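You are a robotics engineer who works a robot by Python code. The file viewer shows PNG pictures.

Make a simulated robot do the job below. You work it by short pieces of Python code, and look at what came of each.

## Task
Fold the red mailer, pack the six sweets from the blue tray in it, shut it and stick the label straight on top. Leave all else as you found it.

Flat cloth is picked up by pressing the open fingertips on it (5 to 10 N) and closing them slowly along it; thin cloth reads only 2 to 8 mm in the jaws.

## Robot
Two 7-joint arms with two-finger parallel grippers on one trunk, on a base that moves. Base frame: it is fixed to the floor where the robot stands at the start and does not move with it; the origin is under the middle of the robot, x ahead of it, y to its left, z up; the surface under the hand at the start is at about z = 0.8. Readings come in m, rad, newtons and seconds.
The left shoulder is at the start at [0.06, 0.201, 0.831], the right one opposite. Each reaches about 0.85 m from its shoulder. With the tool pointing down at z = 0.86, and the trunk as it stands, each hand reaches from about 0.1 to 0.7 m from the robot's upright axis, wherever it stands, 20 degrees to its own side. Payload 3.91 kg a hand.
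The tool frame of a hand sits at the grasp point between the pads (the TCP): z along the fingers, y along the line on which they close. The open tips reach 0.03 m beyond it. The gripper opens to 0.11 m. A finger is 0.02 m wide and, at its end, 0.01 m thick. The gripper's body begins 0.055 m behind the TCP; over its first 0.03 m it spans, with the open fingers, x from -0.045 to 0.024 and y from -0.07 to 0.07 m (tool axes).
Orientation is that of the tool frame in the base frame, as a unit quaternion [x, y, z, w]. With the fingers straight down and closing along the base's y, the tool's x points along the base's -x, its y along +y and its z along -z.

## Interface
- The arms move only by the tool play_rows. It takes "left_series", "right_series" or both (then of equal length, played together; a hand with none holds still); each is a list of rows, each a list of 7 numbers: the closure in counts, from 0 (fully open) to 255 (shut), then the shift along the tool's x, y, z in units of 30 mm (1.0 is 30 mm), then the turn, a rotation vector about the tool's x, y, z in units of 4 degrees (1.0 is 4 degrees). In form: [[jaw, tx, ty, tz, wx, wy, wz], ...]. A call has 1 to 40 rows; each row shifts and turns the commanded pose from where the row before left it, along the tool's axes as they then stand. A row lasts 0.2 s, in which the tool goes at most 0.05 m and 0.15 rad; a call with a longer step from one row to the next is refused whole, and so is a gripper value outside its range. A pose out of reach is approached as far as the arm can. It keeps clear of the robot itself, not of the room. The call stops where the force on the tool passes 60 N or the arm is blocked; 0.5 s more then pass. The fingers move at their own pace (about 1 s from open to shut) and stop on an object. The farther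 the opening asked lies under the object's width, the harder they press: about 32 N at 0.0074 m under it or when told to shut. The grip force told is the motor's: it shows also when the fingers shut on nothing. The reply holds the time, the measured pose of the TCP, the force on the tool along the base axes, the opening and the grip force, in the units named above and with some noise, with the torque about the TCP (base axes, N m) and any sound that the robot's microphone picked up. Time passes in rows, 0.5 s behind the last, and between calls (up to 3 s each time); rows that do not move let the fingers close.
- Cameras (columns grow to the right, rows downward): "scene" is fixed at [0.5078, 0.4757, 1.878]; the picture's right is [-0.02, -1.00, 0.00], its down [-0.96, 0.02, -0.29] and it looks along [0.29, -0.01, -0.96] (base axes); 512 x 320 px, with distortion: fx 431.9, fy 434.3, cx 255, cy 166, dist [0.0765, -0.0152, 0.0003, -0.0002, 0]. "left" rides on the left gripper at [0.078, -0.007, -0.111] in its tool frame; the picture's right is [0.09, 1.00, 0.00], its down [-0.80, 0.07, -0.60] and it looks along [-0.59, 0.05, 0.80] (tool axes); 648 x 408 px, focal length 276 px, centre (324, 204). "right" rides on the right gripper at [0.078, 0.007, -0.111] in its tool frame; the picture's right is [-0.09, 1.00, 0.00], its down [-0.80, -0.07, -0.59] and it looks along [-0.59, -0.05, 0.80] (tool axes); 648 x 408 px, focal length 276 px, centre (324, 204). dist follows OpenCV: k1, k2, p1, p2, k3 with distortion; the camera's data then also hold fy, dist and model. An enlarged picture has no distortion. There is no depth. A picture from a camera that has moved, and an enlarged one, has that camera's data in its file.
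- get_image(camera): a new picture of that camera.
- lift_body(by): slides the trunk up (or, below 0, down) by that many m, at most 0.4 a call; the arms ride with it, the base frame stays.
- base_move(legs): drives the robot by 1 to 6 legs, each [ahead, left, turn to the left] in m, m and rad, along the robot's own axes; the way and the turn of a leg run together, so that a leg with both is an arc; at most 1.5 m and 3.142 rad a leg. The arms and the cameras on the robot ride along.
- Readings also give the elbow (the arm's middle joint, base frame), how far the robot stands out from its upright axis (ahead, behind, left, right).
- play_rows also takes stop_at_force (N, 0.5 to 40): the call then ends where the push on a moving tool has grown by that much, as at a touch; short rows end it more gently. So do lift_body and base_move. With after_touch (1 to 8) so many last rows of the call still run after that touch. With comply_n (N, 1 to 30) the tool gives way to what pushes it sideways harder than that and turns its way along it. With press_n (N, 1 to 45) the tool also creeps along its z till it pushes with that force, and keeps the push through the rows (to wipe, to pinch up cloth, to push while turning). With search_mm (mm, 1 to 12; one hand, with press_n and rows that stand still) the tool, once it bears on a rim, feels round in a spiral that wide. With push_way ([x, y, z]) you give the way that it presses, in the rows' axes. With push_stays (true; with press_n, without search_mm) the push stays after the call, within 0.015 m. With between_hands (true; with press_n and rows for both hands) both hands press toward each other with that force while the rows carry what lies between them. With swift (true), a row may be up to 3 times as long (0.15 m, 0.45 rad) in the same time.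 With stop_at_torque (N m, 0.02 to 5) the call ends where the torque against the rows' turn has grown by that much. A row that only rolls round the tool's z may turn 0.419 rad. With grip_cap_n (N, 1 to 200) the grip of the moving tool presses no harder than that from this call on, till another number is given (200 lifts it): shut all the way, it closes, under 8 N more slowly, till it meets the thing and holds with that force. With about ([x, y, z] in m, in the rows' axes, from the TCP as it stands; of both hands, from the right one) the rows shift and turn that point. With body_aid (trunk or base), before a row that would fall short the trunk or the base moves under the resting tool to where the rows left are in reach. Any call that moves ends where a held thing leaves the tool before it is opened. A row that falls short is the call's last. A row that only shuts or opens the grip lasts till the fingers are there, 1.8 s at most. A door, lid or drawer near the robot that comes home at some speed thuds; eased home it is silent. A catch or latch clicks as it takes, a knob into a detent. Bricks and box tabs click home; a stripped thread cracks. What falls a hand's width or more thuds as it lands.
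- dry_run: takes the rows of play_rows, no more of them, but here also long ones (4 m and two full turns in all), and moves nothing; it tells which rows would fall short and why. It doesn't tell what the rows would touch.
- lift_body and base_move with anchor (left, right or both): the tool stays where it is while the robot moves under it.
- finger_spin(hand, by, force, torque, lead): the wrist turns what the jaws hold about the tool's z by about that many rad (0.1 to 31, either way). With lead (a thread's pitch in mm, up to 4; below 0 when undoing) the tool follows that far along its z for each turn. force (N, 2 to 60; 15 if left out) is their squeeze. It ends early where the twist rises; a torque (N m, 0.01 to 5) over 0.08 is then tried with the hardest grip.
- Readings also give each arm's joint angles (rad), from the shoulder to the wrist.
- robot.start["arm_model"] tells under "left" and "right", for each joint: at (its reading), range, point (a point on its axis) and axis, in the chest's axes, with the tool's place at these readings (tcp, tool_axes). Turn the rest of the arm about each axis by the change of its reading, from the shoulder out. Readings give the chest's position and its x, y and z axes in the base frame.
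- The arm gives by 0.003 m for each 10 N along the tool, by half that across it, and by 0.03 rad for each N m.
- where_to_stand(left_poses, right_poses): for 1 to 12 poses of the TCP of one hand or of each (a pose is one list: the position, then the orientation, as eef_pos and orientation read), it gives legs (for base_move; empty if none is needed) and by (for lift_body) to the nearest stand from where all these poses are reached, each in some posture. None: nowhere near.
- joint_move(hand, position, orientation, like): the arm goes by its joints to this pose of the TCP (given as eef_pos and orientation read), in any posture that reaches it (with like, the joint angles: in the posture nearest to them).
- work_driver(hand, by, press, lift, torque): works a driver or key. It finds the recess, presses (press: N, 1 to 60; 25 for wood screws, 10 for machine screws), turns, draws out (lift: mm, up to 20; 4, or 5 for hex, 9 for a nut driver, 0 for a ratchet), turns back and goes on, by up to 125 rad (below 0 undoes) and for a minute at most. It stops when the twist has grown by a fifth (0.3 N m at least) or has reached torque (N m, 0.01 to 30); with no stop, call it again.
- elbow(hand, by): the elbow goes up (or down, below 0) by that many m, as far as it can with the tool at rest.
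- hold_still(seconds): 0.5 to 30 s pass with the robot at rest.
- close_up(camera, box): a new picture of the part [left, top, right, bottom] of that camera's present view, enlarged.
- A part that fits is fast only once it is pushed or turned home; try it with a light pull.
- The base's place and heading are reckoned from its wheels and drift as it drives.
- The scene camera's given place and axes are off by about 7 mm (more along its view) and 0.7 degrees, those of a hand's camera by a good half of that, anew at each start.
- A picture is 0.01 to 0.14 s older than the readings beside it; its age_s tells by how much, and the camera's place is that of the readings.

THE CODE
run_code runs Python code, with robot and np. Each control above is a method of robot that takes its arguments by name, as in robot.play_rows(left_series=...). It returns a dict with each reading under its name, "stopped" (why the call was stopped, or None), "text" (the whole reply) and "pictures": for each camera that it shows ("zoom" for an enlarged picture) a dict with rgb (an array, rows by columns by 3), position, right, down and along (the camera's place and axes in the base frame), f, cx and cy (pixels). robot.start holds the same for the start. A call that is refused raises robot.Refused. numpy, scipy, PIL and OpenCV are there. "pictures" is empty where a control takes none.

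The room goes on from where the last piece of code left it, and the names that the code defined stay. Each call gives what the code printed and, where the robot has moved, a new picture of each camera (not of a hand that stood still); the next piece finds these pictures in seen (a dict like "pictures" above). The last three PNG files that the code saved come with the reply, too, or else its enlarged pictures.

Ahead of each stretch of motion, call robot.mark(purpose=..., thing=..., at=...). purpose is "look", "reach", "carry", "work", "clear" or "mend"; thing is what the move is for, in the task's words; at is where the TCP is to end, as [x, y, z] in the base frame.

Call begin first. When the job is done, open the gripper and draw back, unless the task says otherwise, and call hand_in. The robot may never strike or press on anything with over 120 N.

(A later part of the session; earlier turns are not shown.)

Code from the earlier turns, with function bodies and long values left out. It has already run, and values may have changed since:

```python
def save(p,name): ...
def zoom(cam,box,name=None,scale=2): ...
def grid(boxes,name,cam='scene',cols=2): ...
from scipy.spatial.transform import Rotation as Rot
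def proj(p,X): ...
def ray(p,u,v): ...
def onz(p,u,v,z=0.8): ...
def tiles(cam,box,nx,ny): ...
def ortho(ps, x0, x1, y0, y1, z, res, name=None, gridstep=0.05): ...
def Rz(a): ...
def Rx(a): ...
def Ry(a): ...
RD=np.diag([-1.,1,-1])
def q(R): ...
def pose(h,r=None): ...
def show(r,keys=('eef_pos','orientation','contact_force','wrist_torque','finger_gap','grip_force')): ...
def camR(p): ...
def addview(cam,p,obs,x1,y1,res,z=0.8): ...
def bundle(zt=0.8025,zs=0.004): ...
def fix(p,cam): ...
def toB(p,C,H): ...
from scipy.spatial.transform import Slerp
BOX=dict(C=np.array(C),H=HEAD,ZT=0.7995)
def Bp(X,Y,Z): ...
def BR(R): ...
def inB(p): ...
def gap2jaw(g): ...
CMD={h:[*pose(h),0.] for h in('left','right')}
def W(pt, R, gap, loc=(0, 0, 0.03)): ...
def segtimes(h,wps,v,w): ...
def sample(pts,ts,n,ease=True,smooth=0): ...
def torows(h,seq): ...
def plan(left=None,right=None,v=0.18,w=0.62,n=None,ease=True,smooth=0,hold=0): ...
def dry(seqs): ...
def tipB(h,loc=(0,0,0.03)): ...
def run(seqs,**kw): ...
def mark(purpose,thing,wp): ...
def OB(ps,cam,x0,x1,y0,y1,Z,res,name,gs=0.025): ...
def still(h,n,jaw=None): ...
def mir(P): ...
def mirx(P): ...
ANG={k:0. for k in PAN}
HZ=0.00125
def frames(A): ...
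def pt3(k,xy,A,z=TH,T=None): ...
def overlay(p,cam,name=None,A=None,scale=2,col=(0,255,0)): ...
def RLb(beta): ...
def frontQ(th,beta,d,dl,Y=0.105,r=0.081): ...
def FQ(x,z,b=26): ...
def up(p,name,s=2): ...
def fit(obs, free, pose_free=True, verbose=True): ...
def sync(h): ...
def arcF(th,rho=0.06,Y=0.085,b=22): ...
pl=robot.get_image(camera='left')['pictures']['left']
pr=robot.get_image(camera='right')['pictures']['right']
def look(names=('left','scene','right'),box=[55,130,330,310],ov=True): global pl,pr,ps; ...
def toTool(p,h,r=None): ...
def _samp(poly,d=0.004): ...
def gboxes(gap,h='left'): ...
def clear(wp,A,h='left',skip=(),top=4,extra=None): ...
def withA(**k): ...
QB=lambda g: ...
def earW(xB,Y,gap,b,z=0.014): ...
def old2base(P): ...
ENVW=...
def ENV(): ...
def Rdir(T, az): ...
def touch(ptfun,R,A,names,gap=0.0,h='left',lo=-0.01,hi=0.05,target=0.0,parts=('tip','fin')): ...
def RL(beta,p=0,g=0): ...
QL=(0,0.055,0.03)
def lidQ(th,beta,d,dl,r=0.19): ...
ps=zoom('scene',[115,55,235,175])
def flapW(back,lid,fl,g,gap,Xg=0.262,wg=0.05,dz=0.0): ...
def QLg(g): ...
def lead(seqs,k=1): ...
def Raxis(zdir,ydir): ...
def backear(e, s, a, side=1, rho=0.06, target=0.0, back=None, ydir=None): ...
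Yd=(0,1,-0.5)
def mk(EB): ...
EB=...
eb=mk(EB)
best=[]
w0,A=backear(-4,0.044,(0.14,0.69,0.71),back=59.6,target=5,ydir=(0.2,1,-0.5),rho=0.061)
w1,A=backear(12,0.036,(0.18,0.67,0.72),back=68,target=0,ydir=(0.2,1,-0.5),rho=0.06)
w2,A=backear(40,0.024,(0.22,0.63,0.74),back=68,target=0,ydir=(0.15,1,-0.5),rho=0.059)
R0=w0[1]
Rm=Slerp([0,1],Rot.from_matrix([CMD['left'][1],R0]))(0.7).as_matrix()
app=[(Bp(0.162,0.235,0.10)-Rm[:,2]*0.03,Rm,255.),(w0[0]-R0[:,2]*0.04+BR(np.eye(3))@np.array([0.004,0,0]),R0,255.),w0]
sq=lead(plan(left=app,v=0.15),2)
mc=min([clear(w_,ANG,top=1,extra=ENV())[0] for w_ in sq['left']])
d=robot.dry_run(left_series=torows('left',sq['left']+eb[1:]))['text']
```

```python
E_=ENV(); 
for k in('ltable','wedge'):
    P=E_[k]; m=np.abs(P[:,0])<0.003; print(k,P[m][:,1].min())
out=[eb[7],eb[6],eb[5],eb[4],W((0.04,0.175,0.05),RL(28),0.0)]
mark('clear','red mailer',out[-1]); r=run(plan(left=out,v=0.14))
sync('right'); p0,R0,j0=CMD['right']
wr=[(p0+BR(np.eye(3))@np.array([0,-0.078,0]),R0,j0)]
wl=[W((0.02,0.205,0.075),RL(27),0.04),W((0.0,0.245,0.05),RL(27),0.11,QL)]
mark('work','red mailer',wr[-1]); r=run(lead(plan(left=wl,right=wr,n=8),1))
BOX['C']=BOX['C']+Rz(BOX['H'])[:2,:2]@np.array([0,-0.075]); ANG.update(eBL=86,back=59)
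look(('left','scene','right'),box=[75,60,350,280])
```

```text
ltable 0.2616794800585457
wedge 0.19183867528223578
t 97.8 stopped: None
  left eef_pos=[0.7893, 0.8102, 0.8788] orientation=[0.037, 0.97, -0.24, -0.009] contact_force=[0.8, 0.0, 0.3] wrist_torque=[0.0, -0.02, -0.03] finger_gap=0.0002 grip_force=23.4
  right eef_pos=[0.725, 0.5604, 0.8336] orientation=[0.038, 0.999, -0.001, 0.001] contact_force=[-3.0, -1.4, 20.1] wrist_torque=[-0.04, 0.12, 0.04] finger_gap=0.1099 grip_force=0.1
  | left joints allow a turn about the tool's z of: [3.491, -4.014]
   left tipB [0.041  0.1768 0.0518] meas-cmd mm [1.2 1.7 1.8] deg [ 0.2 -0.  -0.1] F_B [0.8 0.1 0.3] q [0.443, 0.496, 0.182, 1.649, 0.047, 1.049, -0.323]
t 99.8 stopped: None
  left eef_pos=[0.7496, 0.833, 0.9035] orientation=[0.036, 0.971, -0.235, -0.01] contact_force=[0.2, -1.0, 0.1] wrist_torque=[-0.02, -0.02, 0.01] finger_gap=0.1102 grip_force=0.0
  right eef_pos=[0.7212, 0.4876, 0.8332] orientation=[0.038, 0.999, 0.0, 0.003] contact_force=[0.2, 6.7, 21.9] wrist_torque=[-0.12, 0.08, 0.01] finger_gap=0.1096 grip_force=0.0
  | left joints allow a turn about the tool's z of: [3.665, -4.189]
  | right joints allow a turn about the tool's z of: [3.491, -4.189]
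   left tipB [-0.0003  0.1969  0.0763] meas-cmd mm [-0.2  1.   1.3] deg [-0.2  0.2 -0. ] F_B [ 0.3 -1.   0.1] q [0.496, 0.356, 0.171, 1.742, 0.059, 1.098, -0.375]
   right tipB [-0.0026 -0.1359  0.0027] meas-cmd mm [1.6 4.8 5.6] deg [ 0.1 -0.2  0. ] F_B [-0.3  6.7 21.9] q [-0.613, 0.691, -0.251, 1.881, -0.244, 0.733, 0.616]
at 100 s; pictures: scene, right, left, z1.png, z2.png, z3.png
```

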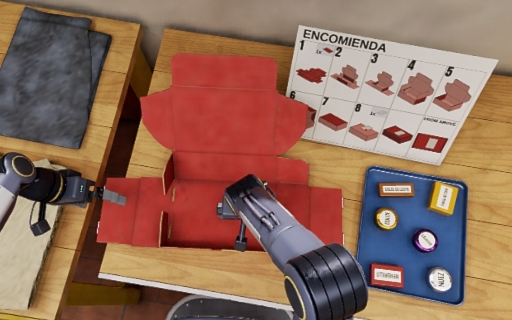

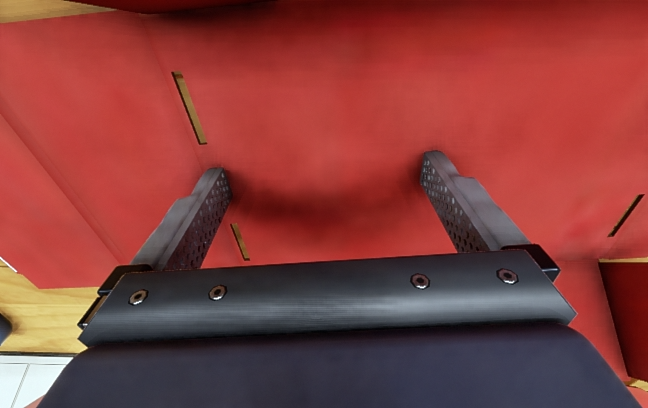

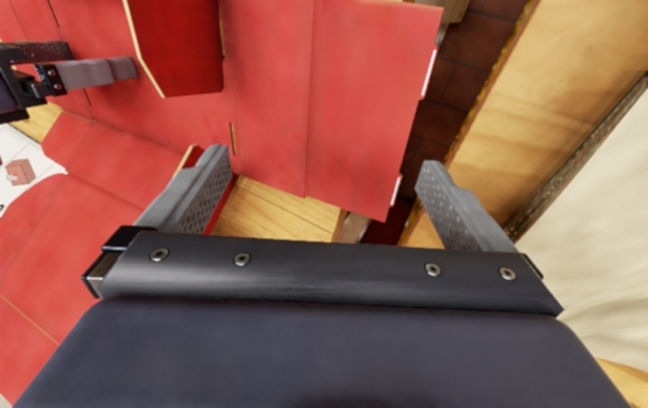

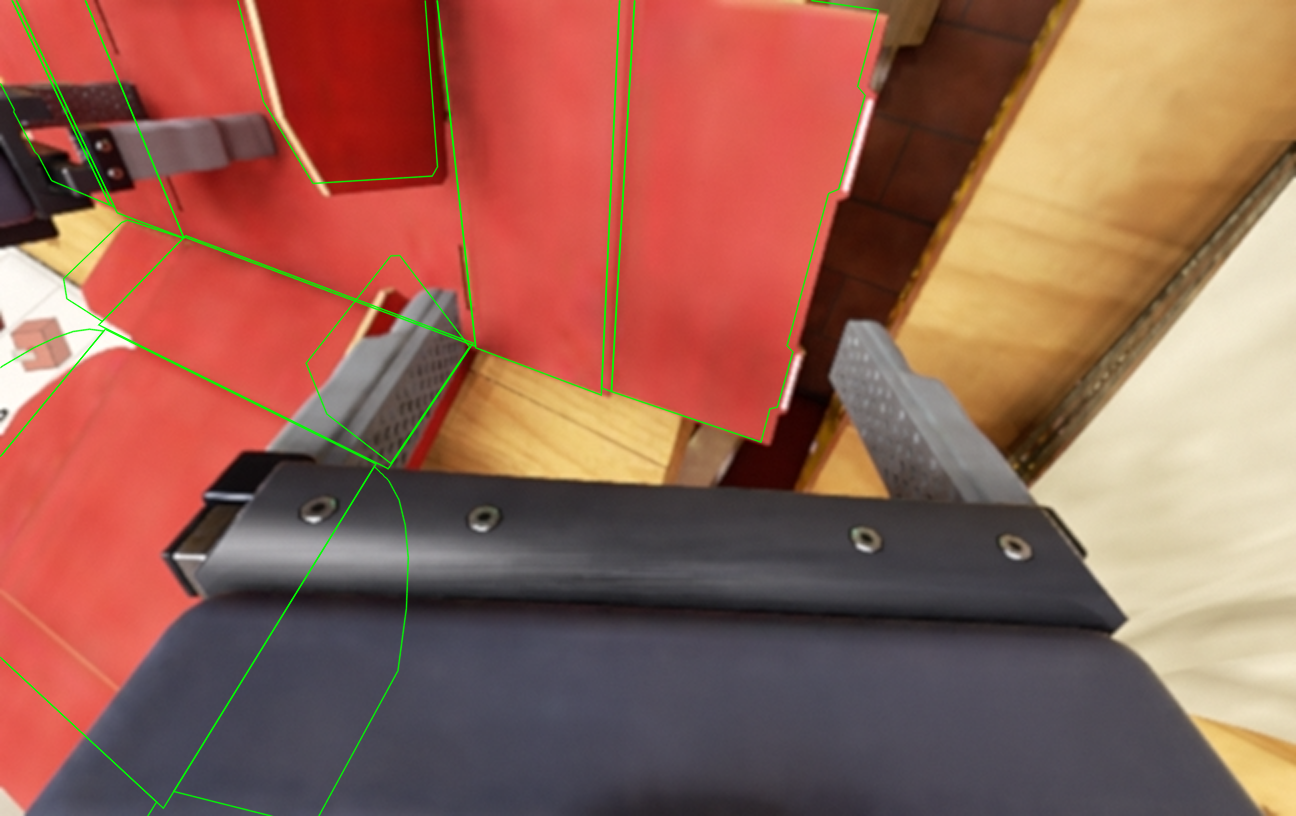

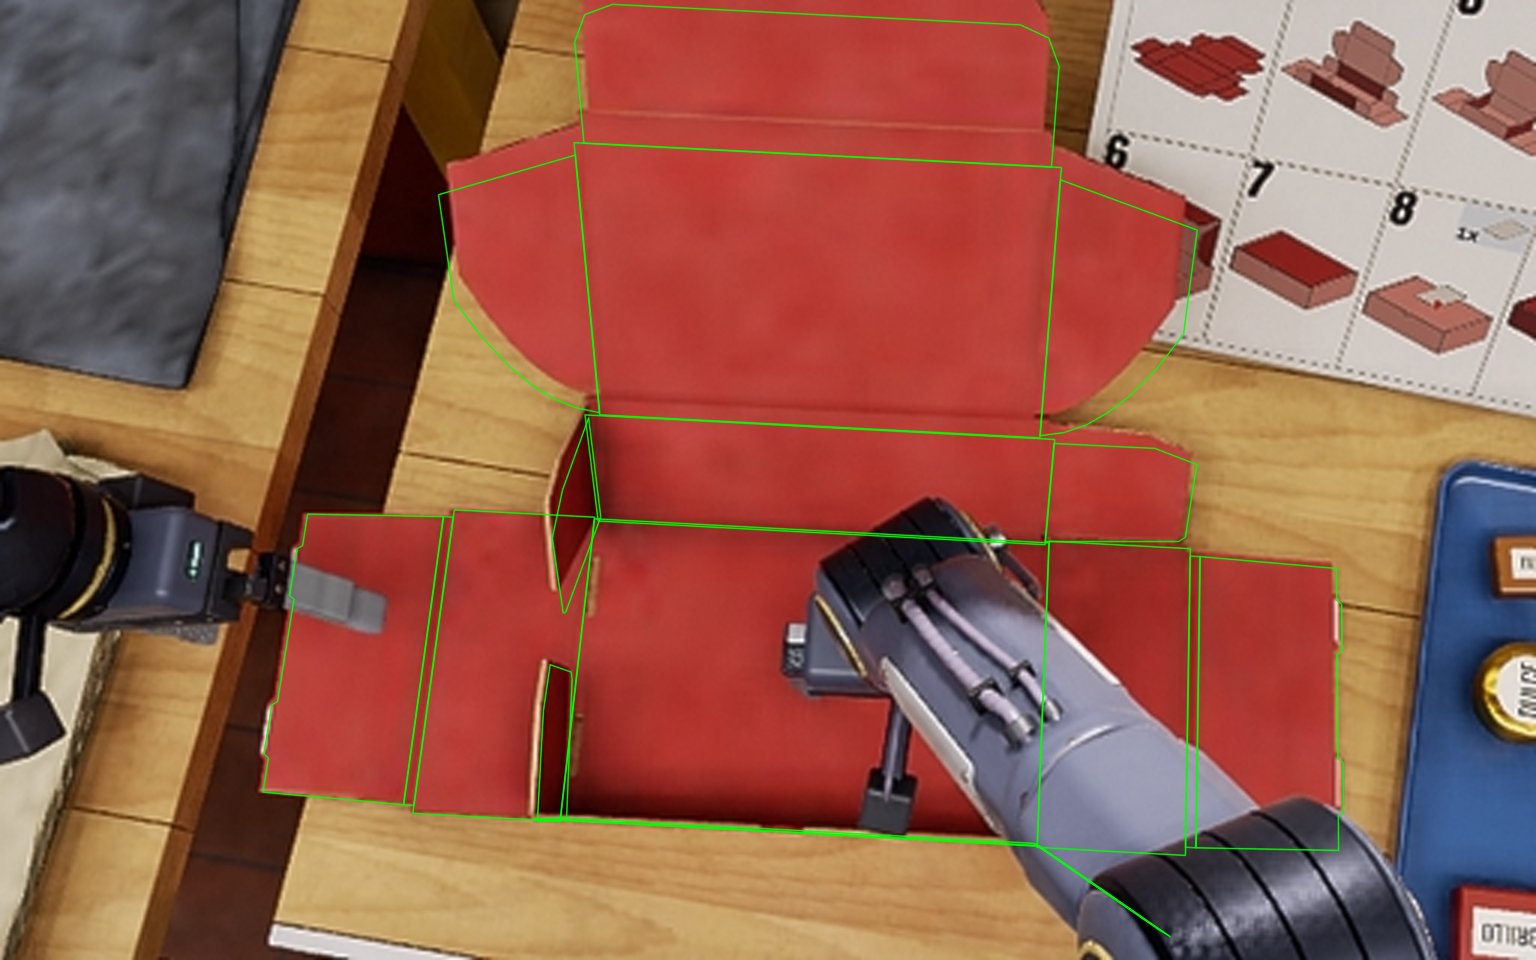

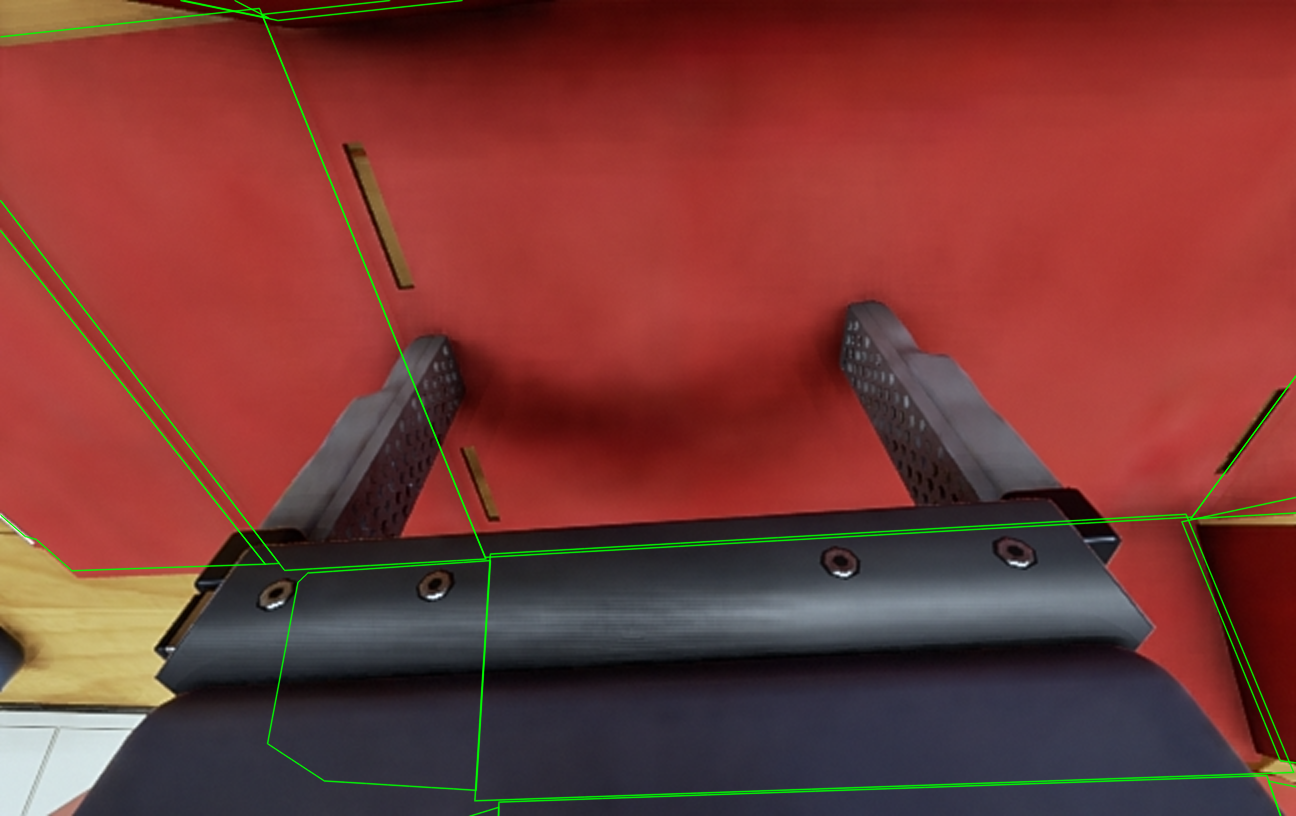

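```python
ANG['back']=51
fit([(ps,'scene','iL',(0.0812,0.3016),(305,513),3),(ps,'scene','iR',(0.0812,-0.3016),(1335,565),3),(ps,'scene','iL',(-0.0812,0.3016),(260,790),3),
(ps,'scene','lid',(0.339,0.123),(579,110),3),(ps,'scene','lid',(0.339,-0.123),(1052,131),3),(ps,'scene','eBR',(0.1505,-0.2132),(1192,451),3),(ps,'scene','back',(0.169,-0.1313),(1049,421),3),(ps,'scene','fL',(0.307,0.195),(447,162),3),(ps,'scene','eBL',(0.0935,0.2132),(553,588),3,0.00125),(ps,'scene','eFL',(-0.1505,0.2132),(544,661),3,0.00125),(ps,'scene','front',(-0.1683,0.1313),(532,815),3,0.00125),
(pl,'left','iL',(0.0812,0.3016),(770,444),2),(pl,'left','iL',(-0.0812,0.3016),(886,17),2),(pl,'left','eFL',(-0.1505,0.2132),(326,194),2,0.00125),(pl,'left','eBL',(0.0935,0.2132),(384,291),2,0.00125),
(pr,'right','floor',(0.0462,0.1275),(1252,431),2),(pr,'right','floor',(0.0462,-0.1275),(479,484),2),(pr,'right','floor',(-0.0462,-0.1275),(379,216),2)],['back','lid','fL','eBL','eBR','eFL','front'])
PSf=fix(robot.start['pictures']['scene'],'scene')
bl=onz(PSf,279,134,0.801); br=onz(PSf,441,165,0.801); e=(br-bl)/np.linalg.norm(br-bl)
d=ray(PSf,299,25); tl=PSf['position']+d*((bl-PSf['position'])@e)/(d@e)
d=ray(PSf,498,59); tr=PSf['position']+d*((br-PSf['position'])@e)/(d@e); print('sheet',bl,br,tl,tr,np.linalg.norm(br-bl),np.linalg.norm(tr-br))
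up_=tr-br
ENVW['sheet']=np.array([bl+a*(br-bl)+b*up_ for a in np.linspace(0,1,60) for b in np.linspace(0,1,40)])
tc=[onz(PSf,*uv,0.816) for uv in((366,165),(468,181),(466,307),(353,281))]; print(np.round(tc,3))
ENVW['tray']=np.array([tc[0]+a*(tc[1]-tc[0])+b*(tc[3]-tc[0])+[0,0,0.03 if 0.1<a<0.9 and 0.05<b<0.95 else 0] for a in np.linspace(0,1,40) for b in np.linspace(0,1,50)])
RRe=Rx(38)@Rz(90)@RD
def earR(g,z=0.008,Y=-0.168,x=0.0858,back=0): 
    w_=W((x,Y,z),RRe,g,(0,g/2,0.03)); return (w_[0]-w_[1][:,2]*back,w_[1],w_[2])
print(clear(earR(0.075),ANG,'right',extra=ENV(),top=8))
print(clear(earR(0.003),withA(back=90,lid=0,eBR=0),'right',extra=ENV(),top=10))
sync('right')
wr=[W((-0.003,-0.063,0.03),RD,0.11),W((0.02,-0.16,0.075),Rx(12)@Rz(40)@RD,0.09),W((0.085,-0.235,0.085),Rx(32)@Rz(80)@RD,0.075),earR(0.075,back=0.08,x=0.082),earR(0.075,z=0.013)]
sq=plan(right=wr,v=0.18,w=0.68)
print([clear(w_,ANG,'right',top=1,extra=ENV())[0] for w_ in sq['right']]); dry(sq)
```

```text
shift mm [1.4 2.5] dH 0.18 {'back': np.float64(48.6), 'lid': np.float64(-1.1), 'fL': np.float64(1.7), 'eBL': np.float64(85.2), 'eBR': np.float64(-3.2), 'eFL': np.float64(87.2), 'front': np.float64(84.2)} res mm [-1.5 -0.1 -2.3 -0.5 -0.9  0.5  1.2 -0.1  1.   0.8 -1.1  0.3 -0.1 -0.4
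  0.7  0.4 -0.6  0.2 -0.  -0.7 -1.5 -0.1 -1.8  0.1 -0.  -1.5  0.2 -0.9
 -0.6 -0.3 -2.9  0.6  0.2 -0.2  0.2  1. ]
{'C': array([0.72998693, 0.55066613]), 'H': np.float64(-4.092158764402071), 'ZT': 0.8005}
sheet [0.94431226 0.39784157 0.801     ] [ 0.84941029 -0.01872707  0.801     ] [1.07692537 0.36762987 1.08718976] [ 1.00328383 -0.05378228  1.05464154] 0.42724209942547303 0.29873059253200834
[[ 0.848  0.178  0.816]
 [ 0.802 -0.072  0.816]
 [ 0.504 -0.014  0.816]
 [ 0.563  0.238  0.816]]
[(0.4, 'tipp', 'oR'), (2.5, 'tipm', 'table'), (2.5, 'tipp', 'table'), (4.1, 'tipp', 'eBR'), (14.7, 'finp', 'eBR'), (15.8, 'finp', 'oR'), (17.7, 'body', 'fR'), (18.3, 'finm', 'table')]
[(0.0, 'finm', 'eBR'), (0.0, 'tipm', 'eBR'), (0.0, 'tipm', 'oR'), (0.4, 'tipp', 'oR'), (0.5, 'finp', 'eBR'), (0.5, 'tipp', 'eBR'), (2.5, 'tipm', 'table'), (2.5, 'tipp', 'table'), (10.6, 'sldm', 'eBR'), (10.6, 'sldp', 'eBR')]
[(11.1, 'tipm', 'floor'), (30.5, 'tipm', 'oR'), (36.4, 'tipm', 'oR'), (42.6, 'tipm', 'oR'), (49.1, 'tipm', 'oR'), (55.8, 'tipm', 'oR'), (62.6, 'tipm', 'oR'), (55.1, 'tipm', 'eBR'), (46.9, 'tipm', 'eBR'), (39.9, 'tipm', 'eBR'), (36.8, 'tipm', 'eBR'), (39.0, 'tipm', 'eBR'), (41.1, 'tipm', 'eBR'), (31.1, 'tipm', 'eBR'), (19.0, 'tipm', 'eBR'), (16.8, 'tipp', 'eBR'), (5.1, 'tipp', 'oR')]
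dry(17 rows): every row is in reach
at 100 s; pictures: scene
```

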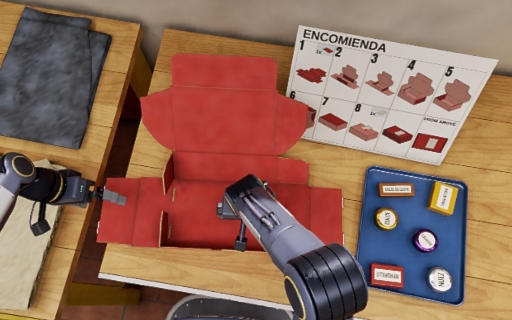

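```python
CMD['right'][0]=pose('right')[0]-np.array([0.001,0.004,0.006])
wr=[W((-0.003,-0.063,0.03),RD,0.11),W((0.02,-0.16,0.075),Rx(12)@Rz(40)@RD,0.09),W((0.085,-0.235,0.085),Rx(32)@Rz(80)@RD,0.075),earR(0.075,back=0.08,x=0.080),earR(0.075,z=0.018,x=0.083)]
mark('reach','red mailer',wr[-1]); r=run(plan(right=wr,v=0.18,w=0.68))
g=r['right_finger_gap']; print(tipB('right',(0,g/2,0.03)))
look(('right','scene'),box=[75,60,350,280])
```

```text
t 103.7 stopped: None
  left eef_pos=[0.7499, 0.8326, 0.9044] orientation=[0.035, 0.972, -0.233, -0.011] contact_force=[-0.2, -0.6, 0.2] wrist_torque=[-0.02, -0.03, -0.02] finger_gap=0.1102 grip_force=0.1
  right eef_pos=[0.8397, 0.3536, 0.8395] orientation=[-0.645, 0.692, 0.223, 0.235] contact_force=[-0.9, -0.6, -0.7] wrist_torque=[0.02, 0.02, 0.01] finger_gap=0.0746 grip_force=0.1
  | right joints allow a turn about the tool's z of: [5.411, -1.92]
   right tipB [ 0.1233 -0.1703  0.0153] meas-cmd mm [ 2.8 -2.5 -2.6] deg [-0.2  0.3  0.2] F_B [-0.9 -0.7 -0.7] q [0.375, 0.785, 0.293, 1.454, 0.122, 0.972, -1.792]
[ 0.086  -0.1705  0.0155]
at 104 s; pictures: scene, right, z1.png, z2.png
```

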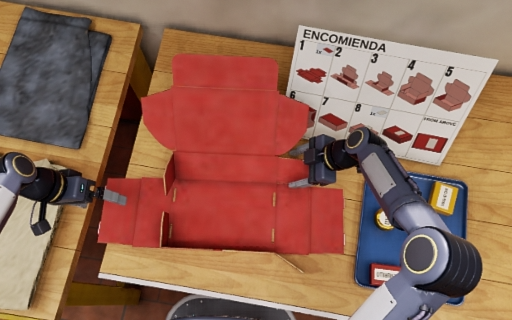

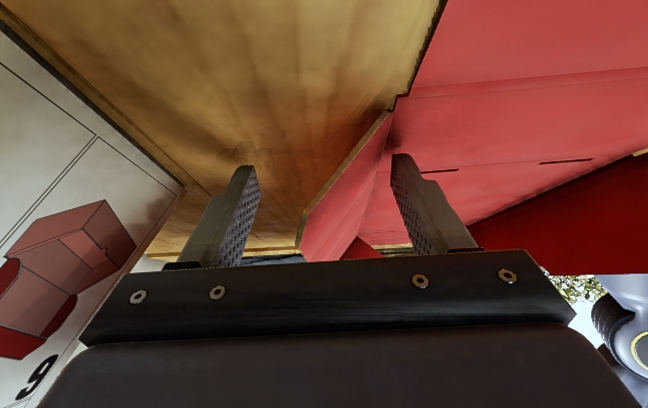

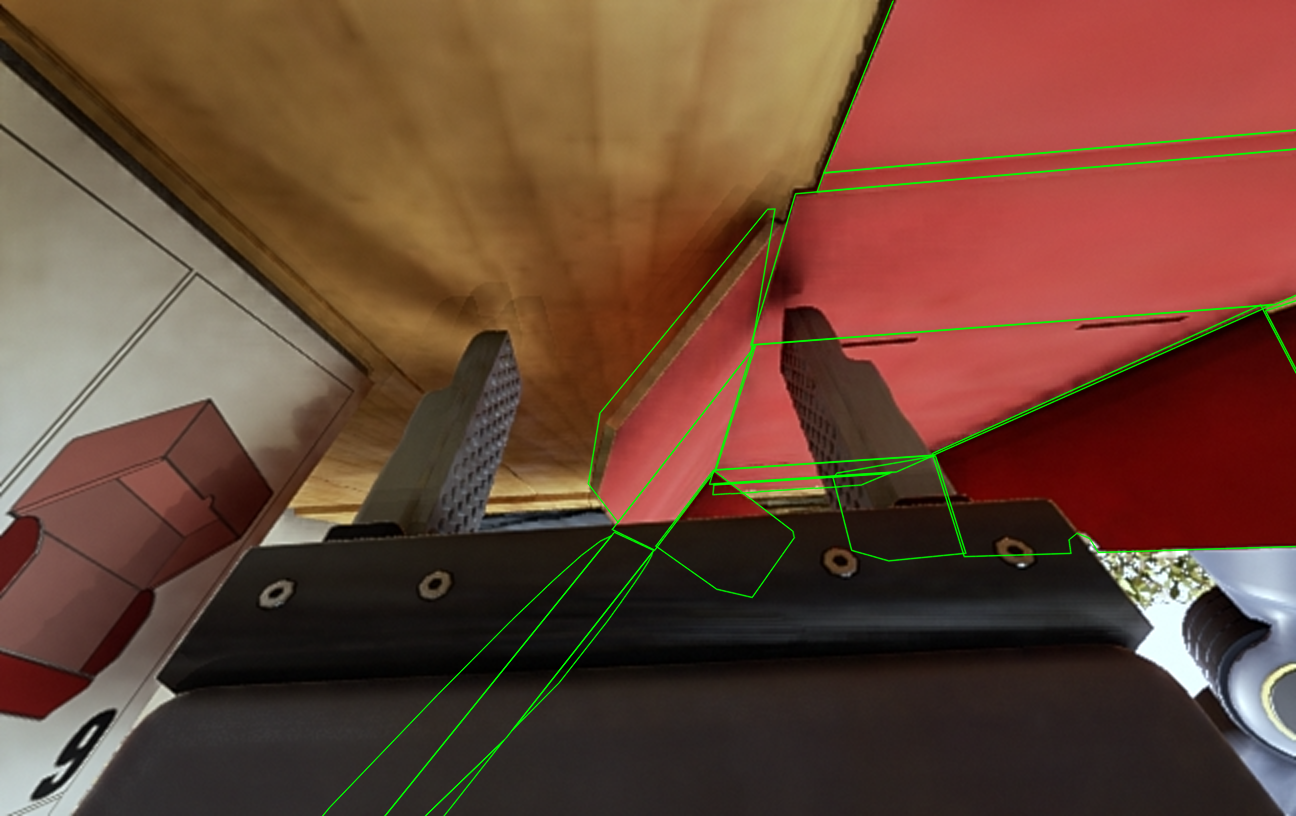

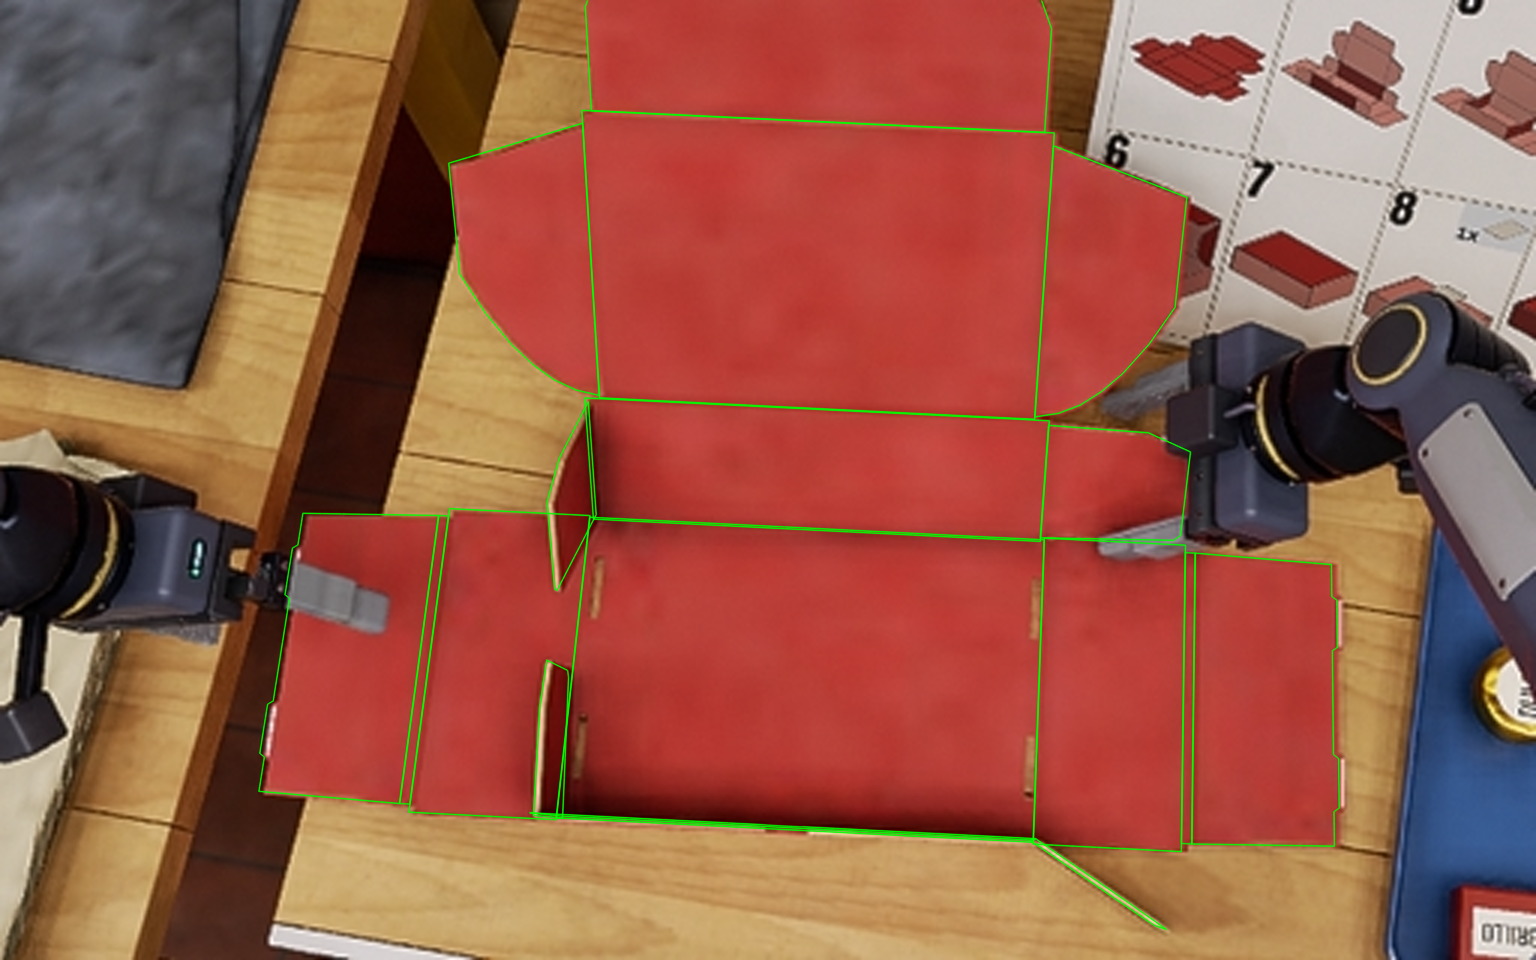

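```python
sync('right')
w_=earR(0.075,z=0.0105,x=0.085,Y=-0.168)
mark('work','red mailer',earR(0.003))
r=run(plan(right=[w_],n=1))
dn=CMD['right'][1].T@np.array([0,0,-1.0])
r=run(still('right',3),press_n=12,push_way=[float(x) for x in dn])
p0,R0,j0=CMD['right']; ex=BR(np.eye(3))[:,0]
gs=np.linspace(0.075,0.004,9)[1:]
seq=[(p0-ex*(0.075-g)/2,R0,gap2jaw(g)) for g in gs]; seq+= [(seq[-1][0],R0,255.)]
r=run(lead({'right':seq},1))
g=r['right_finger_gap']; print(tipB('right',(0,g/2,0.03)))
ANG.update(back=89,lid=0,eBR=0); look(('right','scene','left'),box=[75,60,350,280])
```

```text
t 104.3 stopped: None
  left eef_pos=[0.75, 0.8325, 0.9044] orientation=[0.035, 0.971, -0.235, -0.01] contact_force=[-0.1, 0.3, -0.7] wrist_torque=[0.01, 0.0, -0.02] finger_gap=0.1102 grip_force=0.0
  right eef_pos=[0.8368, 0.3554, 0.8342] orientation=[-0.645, 0.69, 0.223, 0.241] contact_force=[0.4, 0.5, -0.1] wrist_torque=[-0.03, -0.03, 0.02] finger_gap=0.0746 grip_force=0.0
  | right joints allow a turn about the tool's z of: [5.411, -1.92]
   right tipB [ 0.1205 -0.1685  0.0102] meas-cmd mm [-2.1 -0.5 -0.4] deg [ 0.3 -0.2  0.2] F_B [ 0.4  0.5 -0.1] q [0.386, 0.792, 0.3, 1.466, 0.127, 0.955, -1.808]
t 105.2 stopped: None
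  left eef_pos=[0.7498, 0.8328, 0.9042] orientation=[0.035, 0.971, -0.235, -0.01] contact_force=[0.9, -0.1, -0.2] wrist_torque=[-0.02, -0.03, -0.01] finger_gap=0.1102 grip_force=0.1
  right eef_pos=[0.8372, 0.3552, 0.8313] orientation=[-0.643, 0.691, 0.229, 0.239] contact_force=[-0.4, 0.0, 13.3] wrist_torque=[0.21, 0.54, 0.06] finger_gap=0.0747 grip_force=0.4
  | left_mean force: [0.3, 0.13, 0.06]
  | right_mean force: [-0.27, -0.84, 8.94]
  | right joints allow a turn about the tool's z of: [5.411, -1.92]
   right tipB [ 0.1206 -0.1686  0.0074] meas-cmd mm [-0.1 -1.   3.2] deg [0. 0. 0.] F_B [-0.4 -0.  13.3] q [0.387, 0.806, 0.298, 1.449, 0.129, 0.967, -1.806]
t 107.1 stopped: None
  left eef_pos=[0.7499, 0.8327, 0.9044] orientation=[0.035, 0.971, -0.235, -0.01] contact_force=[0.1, -0.1, 0.5] wrist_torque=[-0.02, -0.02, 0.03] finger_gap=0.1102 grip_force=0.1
  right eef_pos=[0.8048, 0.3582, 0.831] orientation=[-0.643, 0.691, 0.221, 0.246] contact_force=[3.7, -0.7, 13.0] wrist_torque=[0.24, -0.04, 0.18] finger_gap=0.0023 grip_force=32.1
  | right joints allow a turn about the tool's z of: [5.411, -2.094]
   right tipB [ 0.0887 -0.1679  0.0071] meas-cmd mm [ 2.9 -0.5  2.9] deg [-0.1 -1.1 -0.4] F_B [ 3.7 -0.4 13. ] q [0.433, 0.728, 0.321, 1.613, 0.147, 0.874, -1.843]
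[ 0.0875 -0.1679  0.007 ]
at 107 s; pictures: scene, right, z1.png, z2.png, z3.png
```

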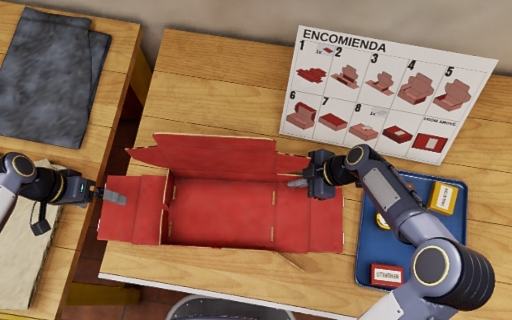

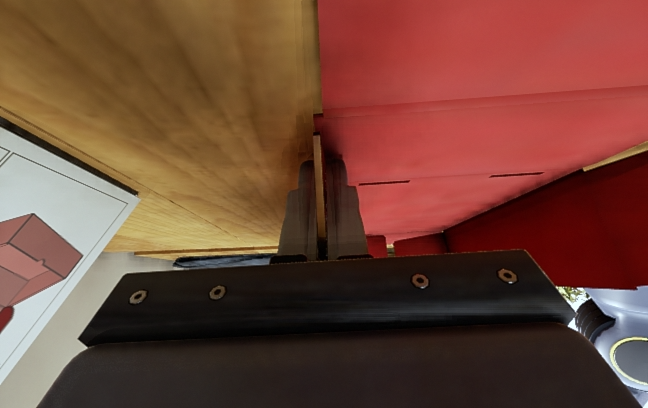

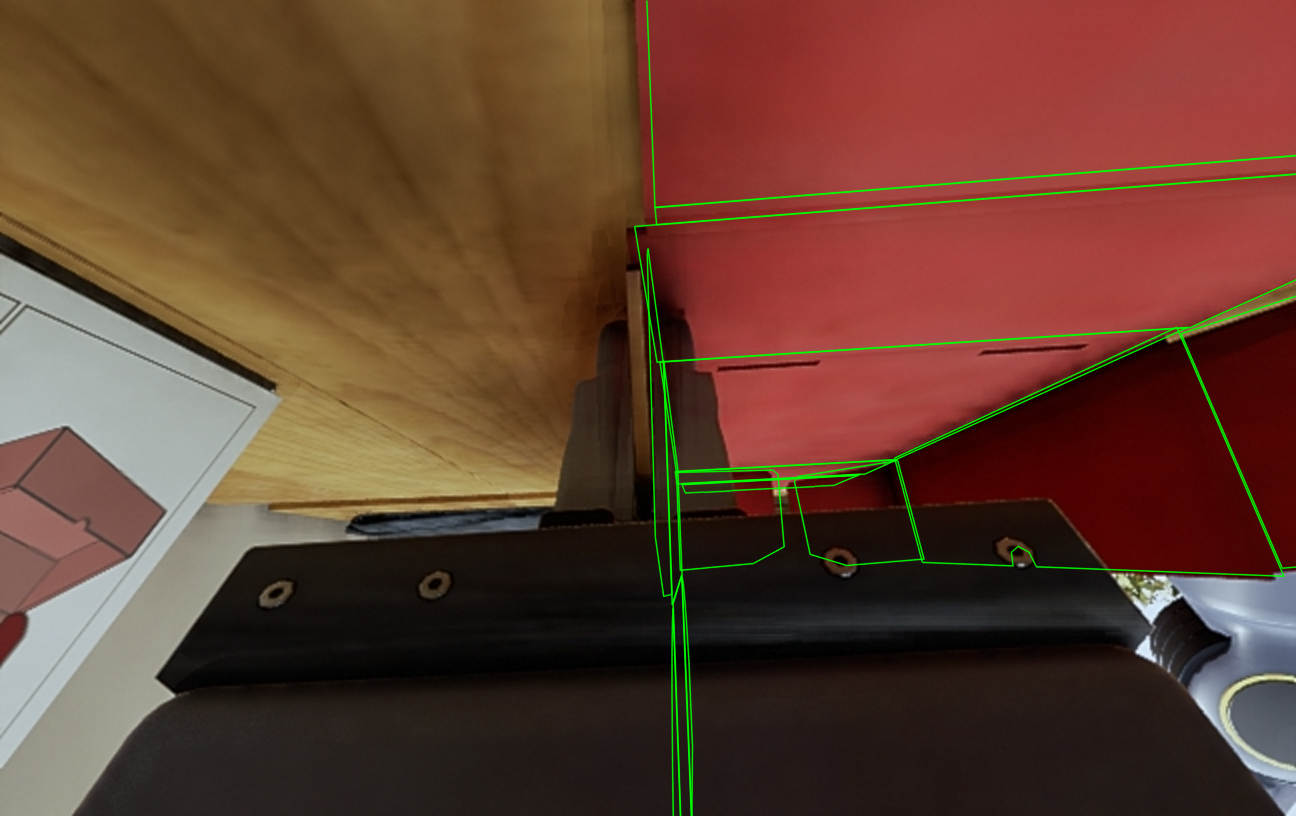

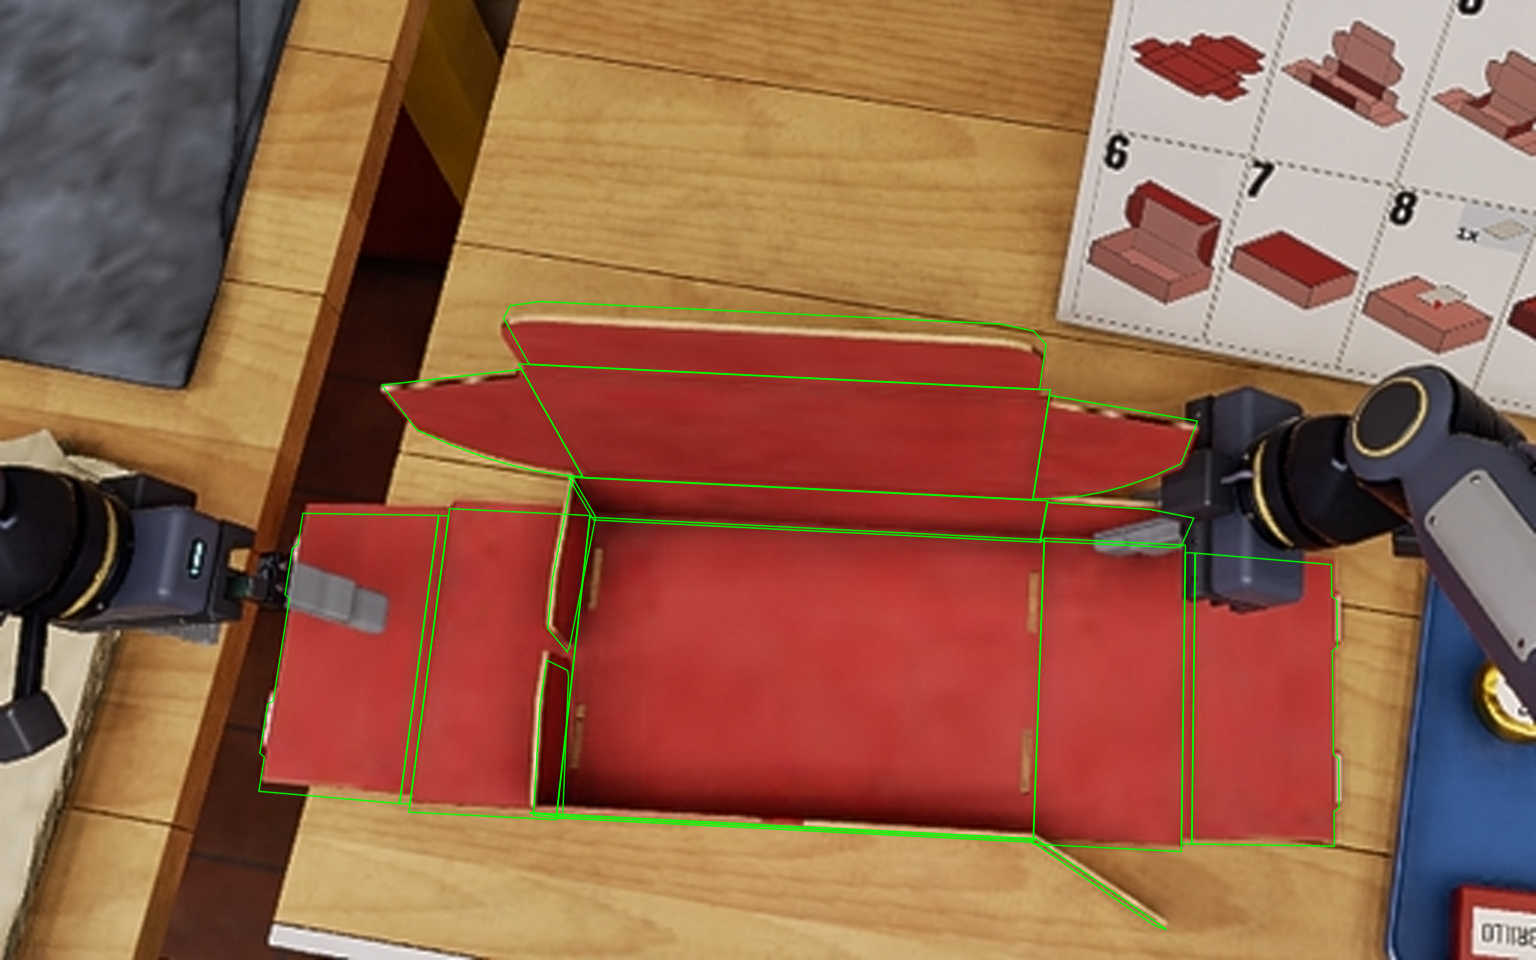

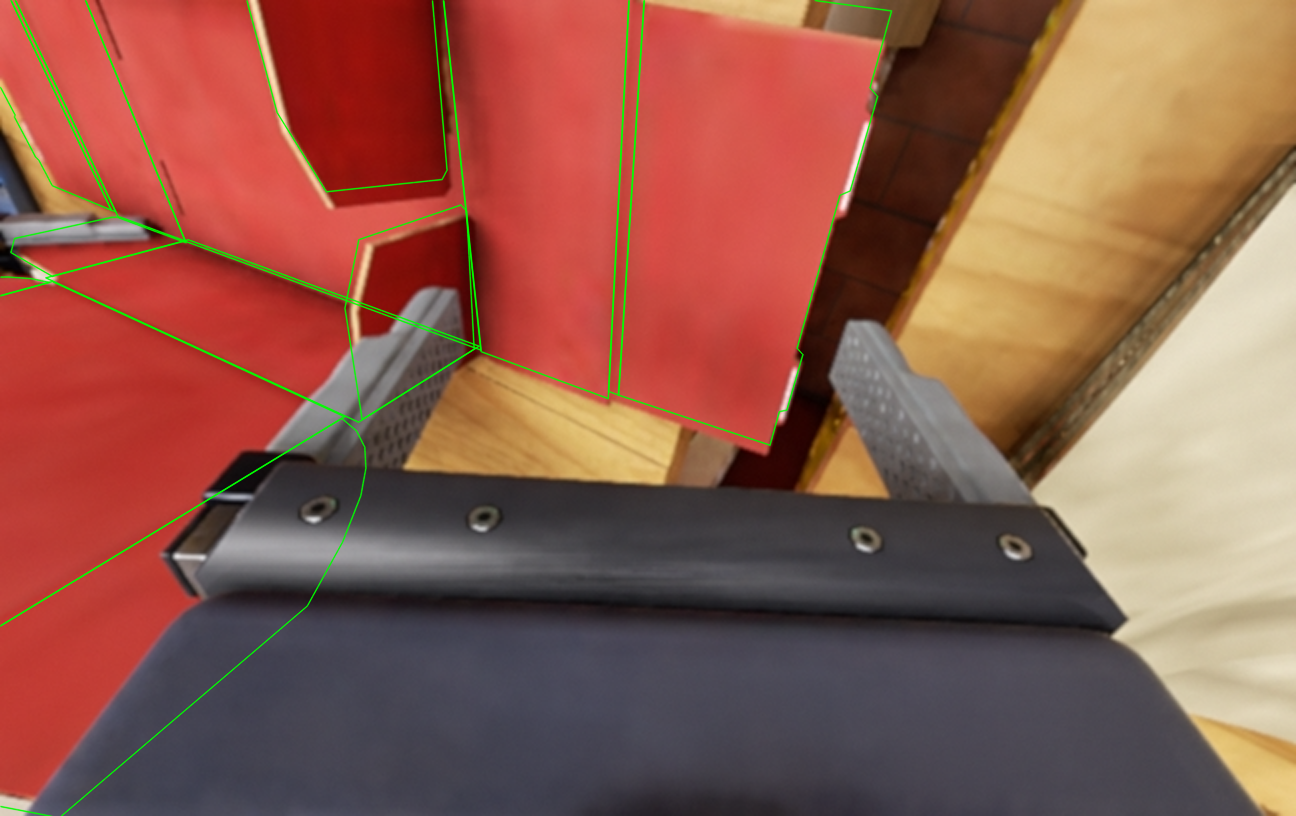

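```python
fit([(ps,'scene','iL',(0.0812,0.3016),(306,505),3),(ps,'scene','iR',(0.0812,-0.3016),(1333,558),3),(ps,'scene','iL',(-0.0812,0.3016),(262,781),3),(ps,'scene','iR',(-0.0812,-0.3016),(1335,842),3),
(ps,'scene','fL',(0.307,0.195),(382,387),3,0.00125),(ps,'scene','fR',(0.307,-0.195),(1195,426),3,0.00125),(ps,'scene','lid',(0.339,-0.123),(1049,397),3,0.00125),(ps,'scene','back',(0.169,0.1313),(571,477),3),(ps,'scene','eFL',(-0.1505,0.2132),(545,653),3,0.00125),(ps,'scene','front',(-0.1683,0.1313),(532,806),3,0.00125),
(pl,'left','iL',(0.0812,0.3016),(767,455),2),(pl,'left','iL',(-0.0812,0.3016),(883,43),2),(pl,'left','eFL',(-0.1505,0.2132),(332,207),2,0.00125),(pl,'left','eBL',(0.1505,0.2132),(367,246),2,0.00125),
(pr,'right','floor',(0.0462,-0.1275),(769,366),2),(pr,'right','floor',(-0.0462,-0.1275),(1032,349),2)],['back','lid','fL','eBL','eFL','front'])
def wing(o,s,side=1):
    k='L' if side>0 else 'R'
    return withA(**{'o'+k:o,'s'+k:s/2,'i'+k:s/2})
for o,s in((90,0),(90,45),(90,90),(90,120),(90,150),(90,180)):
    A=wing(o,s); print(o,s,[np.round(pt3('iL',(0,y),A,HZ)[1:],4) for y in(0.222,0.285,0.3016)])
```

```text
shift mm [ 4.5 -0.6] dH -0.29 {'back': np.float64(91.6), 'lid': np.float64(-0.9), 'fL': np.float64(1.8), 'eBL': np.float64(85.6), 'eFL': np.float64(86.9), 'front': np.float64(83.8)} res mm [-0.5 -1.2 -0.5  0.7 -1.2 -0.6 -0.8 -1.   0.2  0.   1.6  0.2  1.  -0.1
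 -1.  -1.7 -0.3 -1.2 -1.2 -0.2 -0.8 -0.4  0.4 -2.1 -0.4 -0.5  0.5 -1.1
 -1.2 -2.2  0.9 -2.1]
{'C': array([0.7344923 , 0.55007163]), 'H': np.float64(-4.378464772863033), 'ZT': 0.8005}
90 0 [array([0.1335, 0.0898]), array([0.1335, 0.1527]), array([0.1335, 0.1693])]
90 45 [array([0.1313, 0.0893]), array([0.0867, 0.1339]), array([0.075 , 0.1456])]
90 90 [array([0.1294, 0.0881]), array([0.0664, 0.0881]), array([0.0498, 0.0881])]
90 120 [array([0.1285, 0.0868]), array([0.0739, 0.0554]), array([0.0595, 0.0471])]
90 150 [array([0.1279, 0.0855]), array([0.0964, 0.0309]), array([0.0881, 0.0165])]
90 180 [array([0.1277, 0.084 ]), array([0.1277, 0.021 ]), array([0.1277, 0.0044])]
at 107 s; pictures: none, as the robot has not moved
```

```python
def Rside(beta,side): return Rx(-beta*side)@RD
def wingEdge(o,s,beta,d,dl,gap,side=1):
    k='iL' if side>0 else 'iR'; R=Rside(beta,side); E=pt3(k,(0,side*0.3016),wing(o,s,side),0.0)
    return W(E+d*R[:,2]-side*dl*R[:,1],R,gap,(0,side*gap/2,0.03))
def wingTip(o,s,beta,gap,rho=0.053,fing='A',side=1,off=0.0):
    k='iL' if side>0 else 'iR'; R=Rside(beta,side); E=pt3(k,(0,side*(0.222+rho)),wing(o,s,side),-off)
    return W(E,R,gap,(0,side*gap/2*(1 if fing=='A' else -1),0.03))
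ANG.update(back=86.5,lid=-1)
hk=[W((0.0,0.312,0.006),Rside(27,1),0.09,(0,0.045,0.03)),wingEdge(0,0,27,0.025,-0.003,0.085)]
PA=[(1,1,27,0.026,0.001,0.085),(6,9,29,0.026,0.0025,0.08),(14,15,31,0.027,0.0025,0.07),(25,19,33,0.027,0.002,0.06),(37,20,33,0.027,0.001,0.05)]
PB=[(50,20,32,0.045),(63,20,31,0.042),(76,22,29,0.042),(87,25,28,0.042)]
ra=[wingEdge(*a) for a in PA]+[wingTip(*a) for a in PB]
for a,w_ in zip([(0,0),(0,0)]+PA+PB,hk+ra): print(a[:2],[c for c in clear(w_,wing(a[0],a[1]),extra=ENV(),top=8) if c[2]!='table'][:3])
sync('left')
p0,R0,j0=CMD['right']; piv=Bp(0.0875,0,0.002); Q_=BR(Ry(5))@BR(np.eye(3)).T
wr=[(piv+Q_@(p0-piv)+np.array([0,0,-0.001]),Q_@R0,j0)]
s1=lead(plan(left=hk,right=wr,n=5,ease=False),1); dry({'left':s1['left']+ra})
mark('reach','red mailer',hk[-1]); r=run(s1)
if np.linalg.norm(r['left_contact_force'])<2.5:
    mark('work','red mailer',ra[-1]); r=run(lead(plan(left=ra,v=0.1,hold=2),1))
ANG.update(wing(87,25)); look(('left','scene','right'),box=[75,110,350,280])
```

```text
(0, 0) [(10.2, 'tipp', 'iL'), (10.2, 'tipp', 'ltable'), (17.1, 'finp', 'ltable')]
(0, 0) [(2.3, 'finp', 'iL'), (4.2, 'tipp', 'iL'), (7.4, 'finp', 'ltable')]
(1, 1) [(-1.6, 'finp', 'iL'), (3.1, 'tipp', 'iL'), (13.4, 'finp', 'ltable')]
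(6, 9) [(-2.9, 'finp', 'iL'), (1.3, 'tipp', 'iL'), (19.5, 'tipp', 'wedge')]
(14, 15) [(-2.7, 'finp', 'iL'), (1.1, 'tipp', 'iL'), (36.6, 'tipp', 'wedge')]
(25, 19) [(-2.0, 'finp', 'iL'), (-0.3, 'tipp', 'iL'), (51.8, 'tipm', 'iL')]
(37, 20) [(-1.0, 'finp', 'iL'), (-1.0, 'tipp', 'iL'), (48.5, 'finm', 'iL')]
(50, 20) [(0.4, 'tipp', 'iL'), (4.8, 'finp', 'iL'), (37.0, 'finm', 'iL')]
(63, 20) [(0.4, 'tipp', 'iL'), (9.0, 'finp', 'iL'), (28.8, 'finm', 'iL')]
(76, 22) [(0.4, 'tipp', 'iL'), (13.3, 'finp', 'iL'), (23.7, 'tipm', 'iL')]
(87, 25) [(0.4, 'tipp', 'iL'), (16.9, 'finp', 'iL'), (19.6, 'tipm', 'iL')]
dry(14 rows): every row is in reach
t 108.5 stopped: None
  left eef_pos=[0.7555, 0.8197, 0.8215] orientation=[0.039, 0.972, -0.231, -0.009] contact_force=[0.0, 0.2, 0.7] wrist_torque=[0.03, -0.02, 0.01] finger_gap=0.085 grip_force=0.0
  right eef_pos=[0.8062, 0.3577, 0.8318] orientation=[-0.63, 0.7, 0.253, 0.219] contact_force=[2.1, 0.9, 14.7] wrist_torque=[0.29, 0.03, -0.16] finger_gap=0.0023 grip_force=32.0
  | left joints allow a turn about the tool's z of: [3.491, -4.189]
  | right joints allow a turn about the tool's z of: [5.411, -2.094]
   left tipB [ 0.0003  0.2569 -0.0058] meas-cmd mm [ 0.5  1.7 -1.4] deg [ 0.3 -0.1 -0.2] F_B [-0.   0.2  0.7] q [0.506, 0.527, 0.15, 1.801, 0.038, 0.869, -0.421]
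   right tipB [ 0.0844 -0.1675  0.008 ] meas-cmd mm [ 2.  -0.8  4.3] deg [ 0.1 -1.  -0.5] F_B [ 2.   1.1 14.7] q [0.403, 0.759, 0.295, 1.545, 0.14, 0.974, -1.777]
t 112.6 stopped: None
  left eef_pos=[0.7414, 0.665, 0.9725] orientation=[0.038, 0.97, -0.238, -0.009] contact_force=[0.6, 1.6, 0.5] wrist_torque=[0.02, -0.02, -0.02] finger_gap=0.042 grip_force=0.0
  right eef_pos=[0.8057, 0.3575, 0.8315] orientation=[-0.631, 0.7, 0.253, 0.218] contact_force=[1.7, -3.2, 15.5] wrist_torque=[0.23, 0.06, -0.08] finger_gap=0.0023 grip_force=32.3
  | left_mean force: [0.39, 0.95, 0.6]
  | right_mean force: [1.42, -2.83, 15.13]
  | left joints allow a turn about the tool's z of: [4.189, -3.142]
   left tipB [-0.0019  0.1012  0.1454] meas-cmd mm [-1.8  1.5 -3.5] deg [ 0.4 -0.1 -0.1] F_B [0.5 1.6 0.5] q [0.138, 0.297, 0.307, 1.808, 0.051, 1.038, 0.11]
at 113 s; pictures: scene, right, left, z1.png, z2.png, z3.png
```

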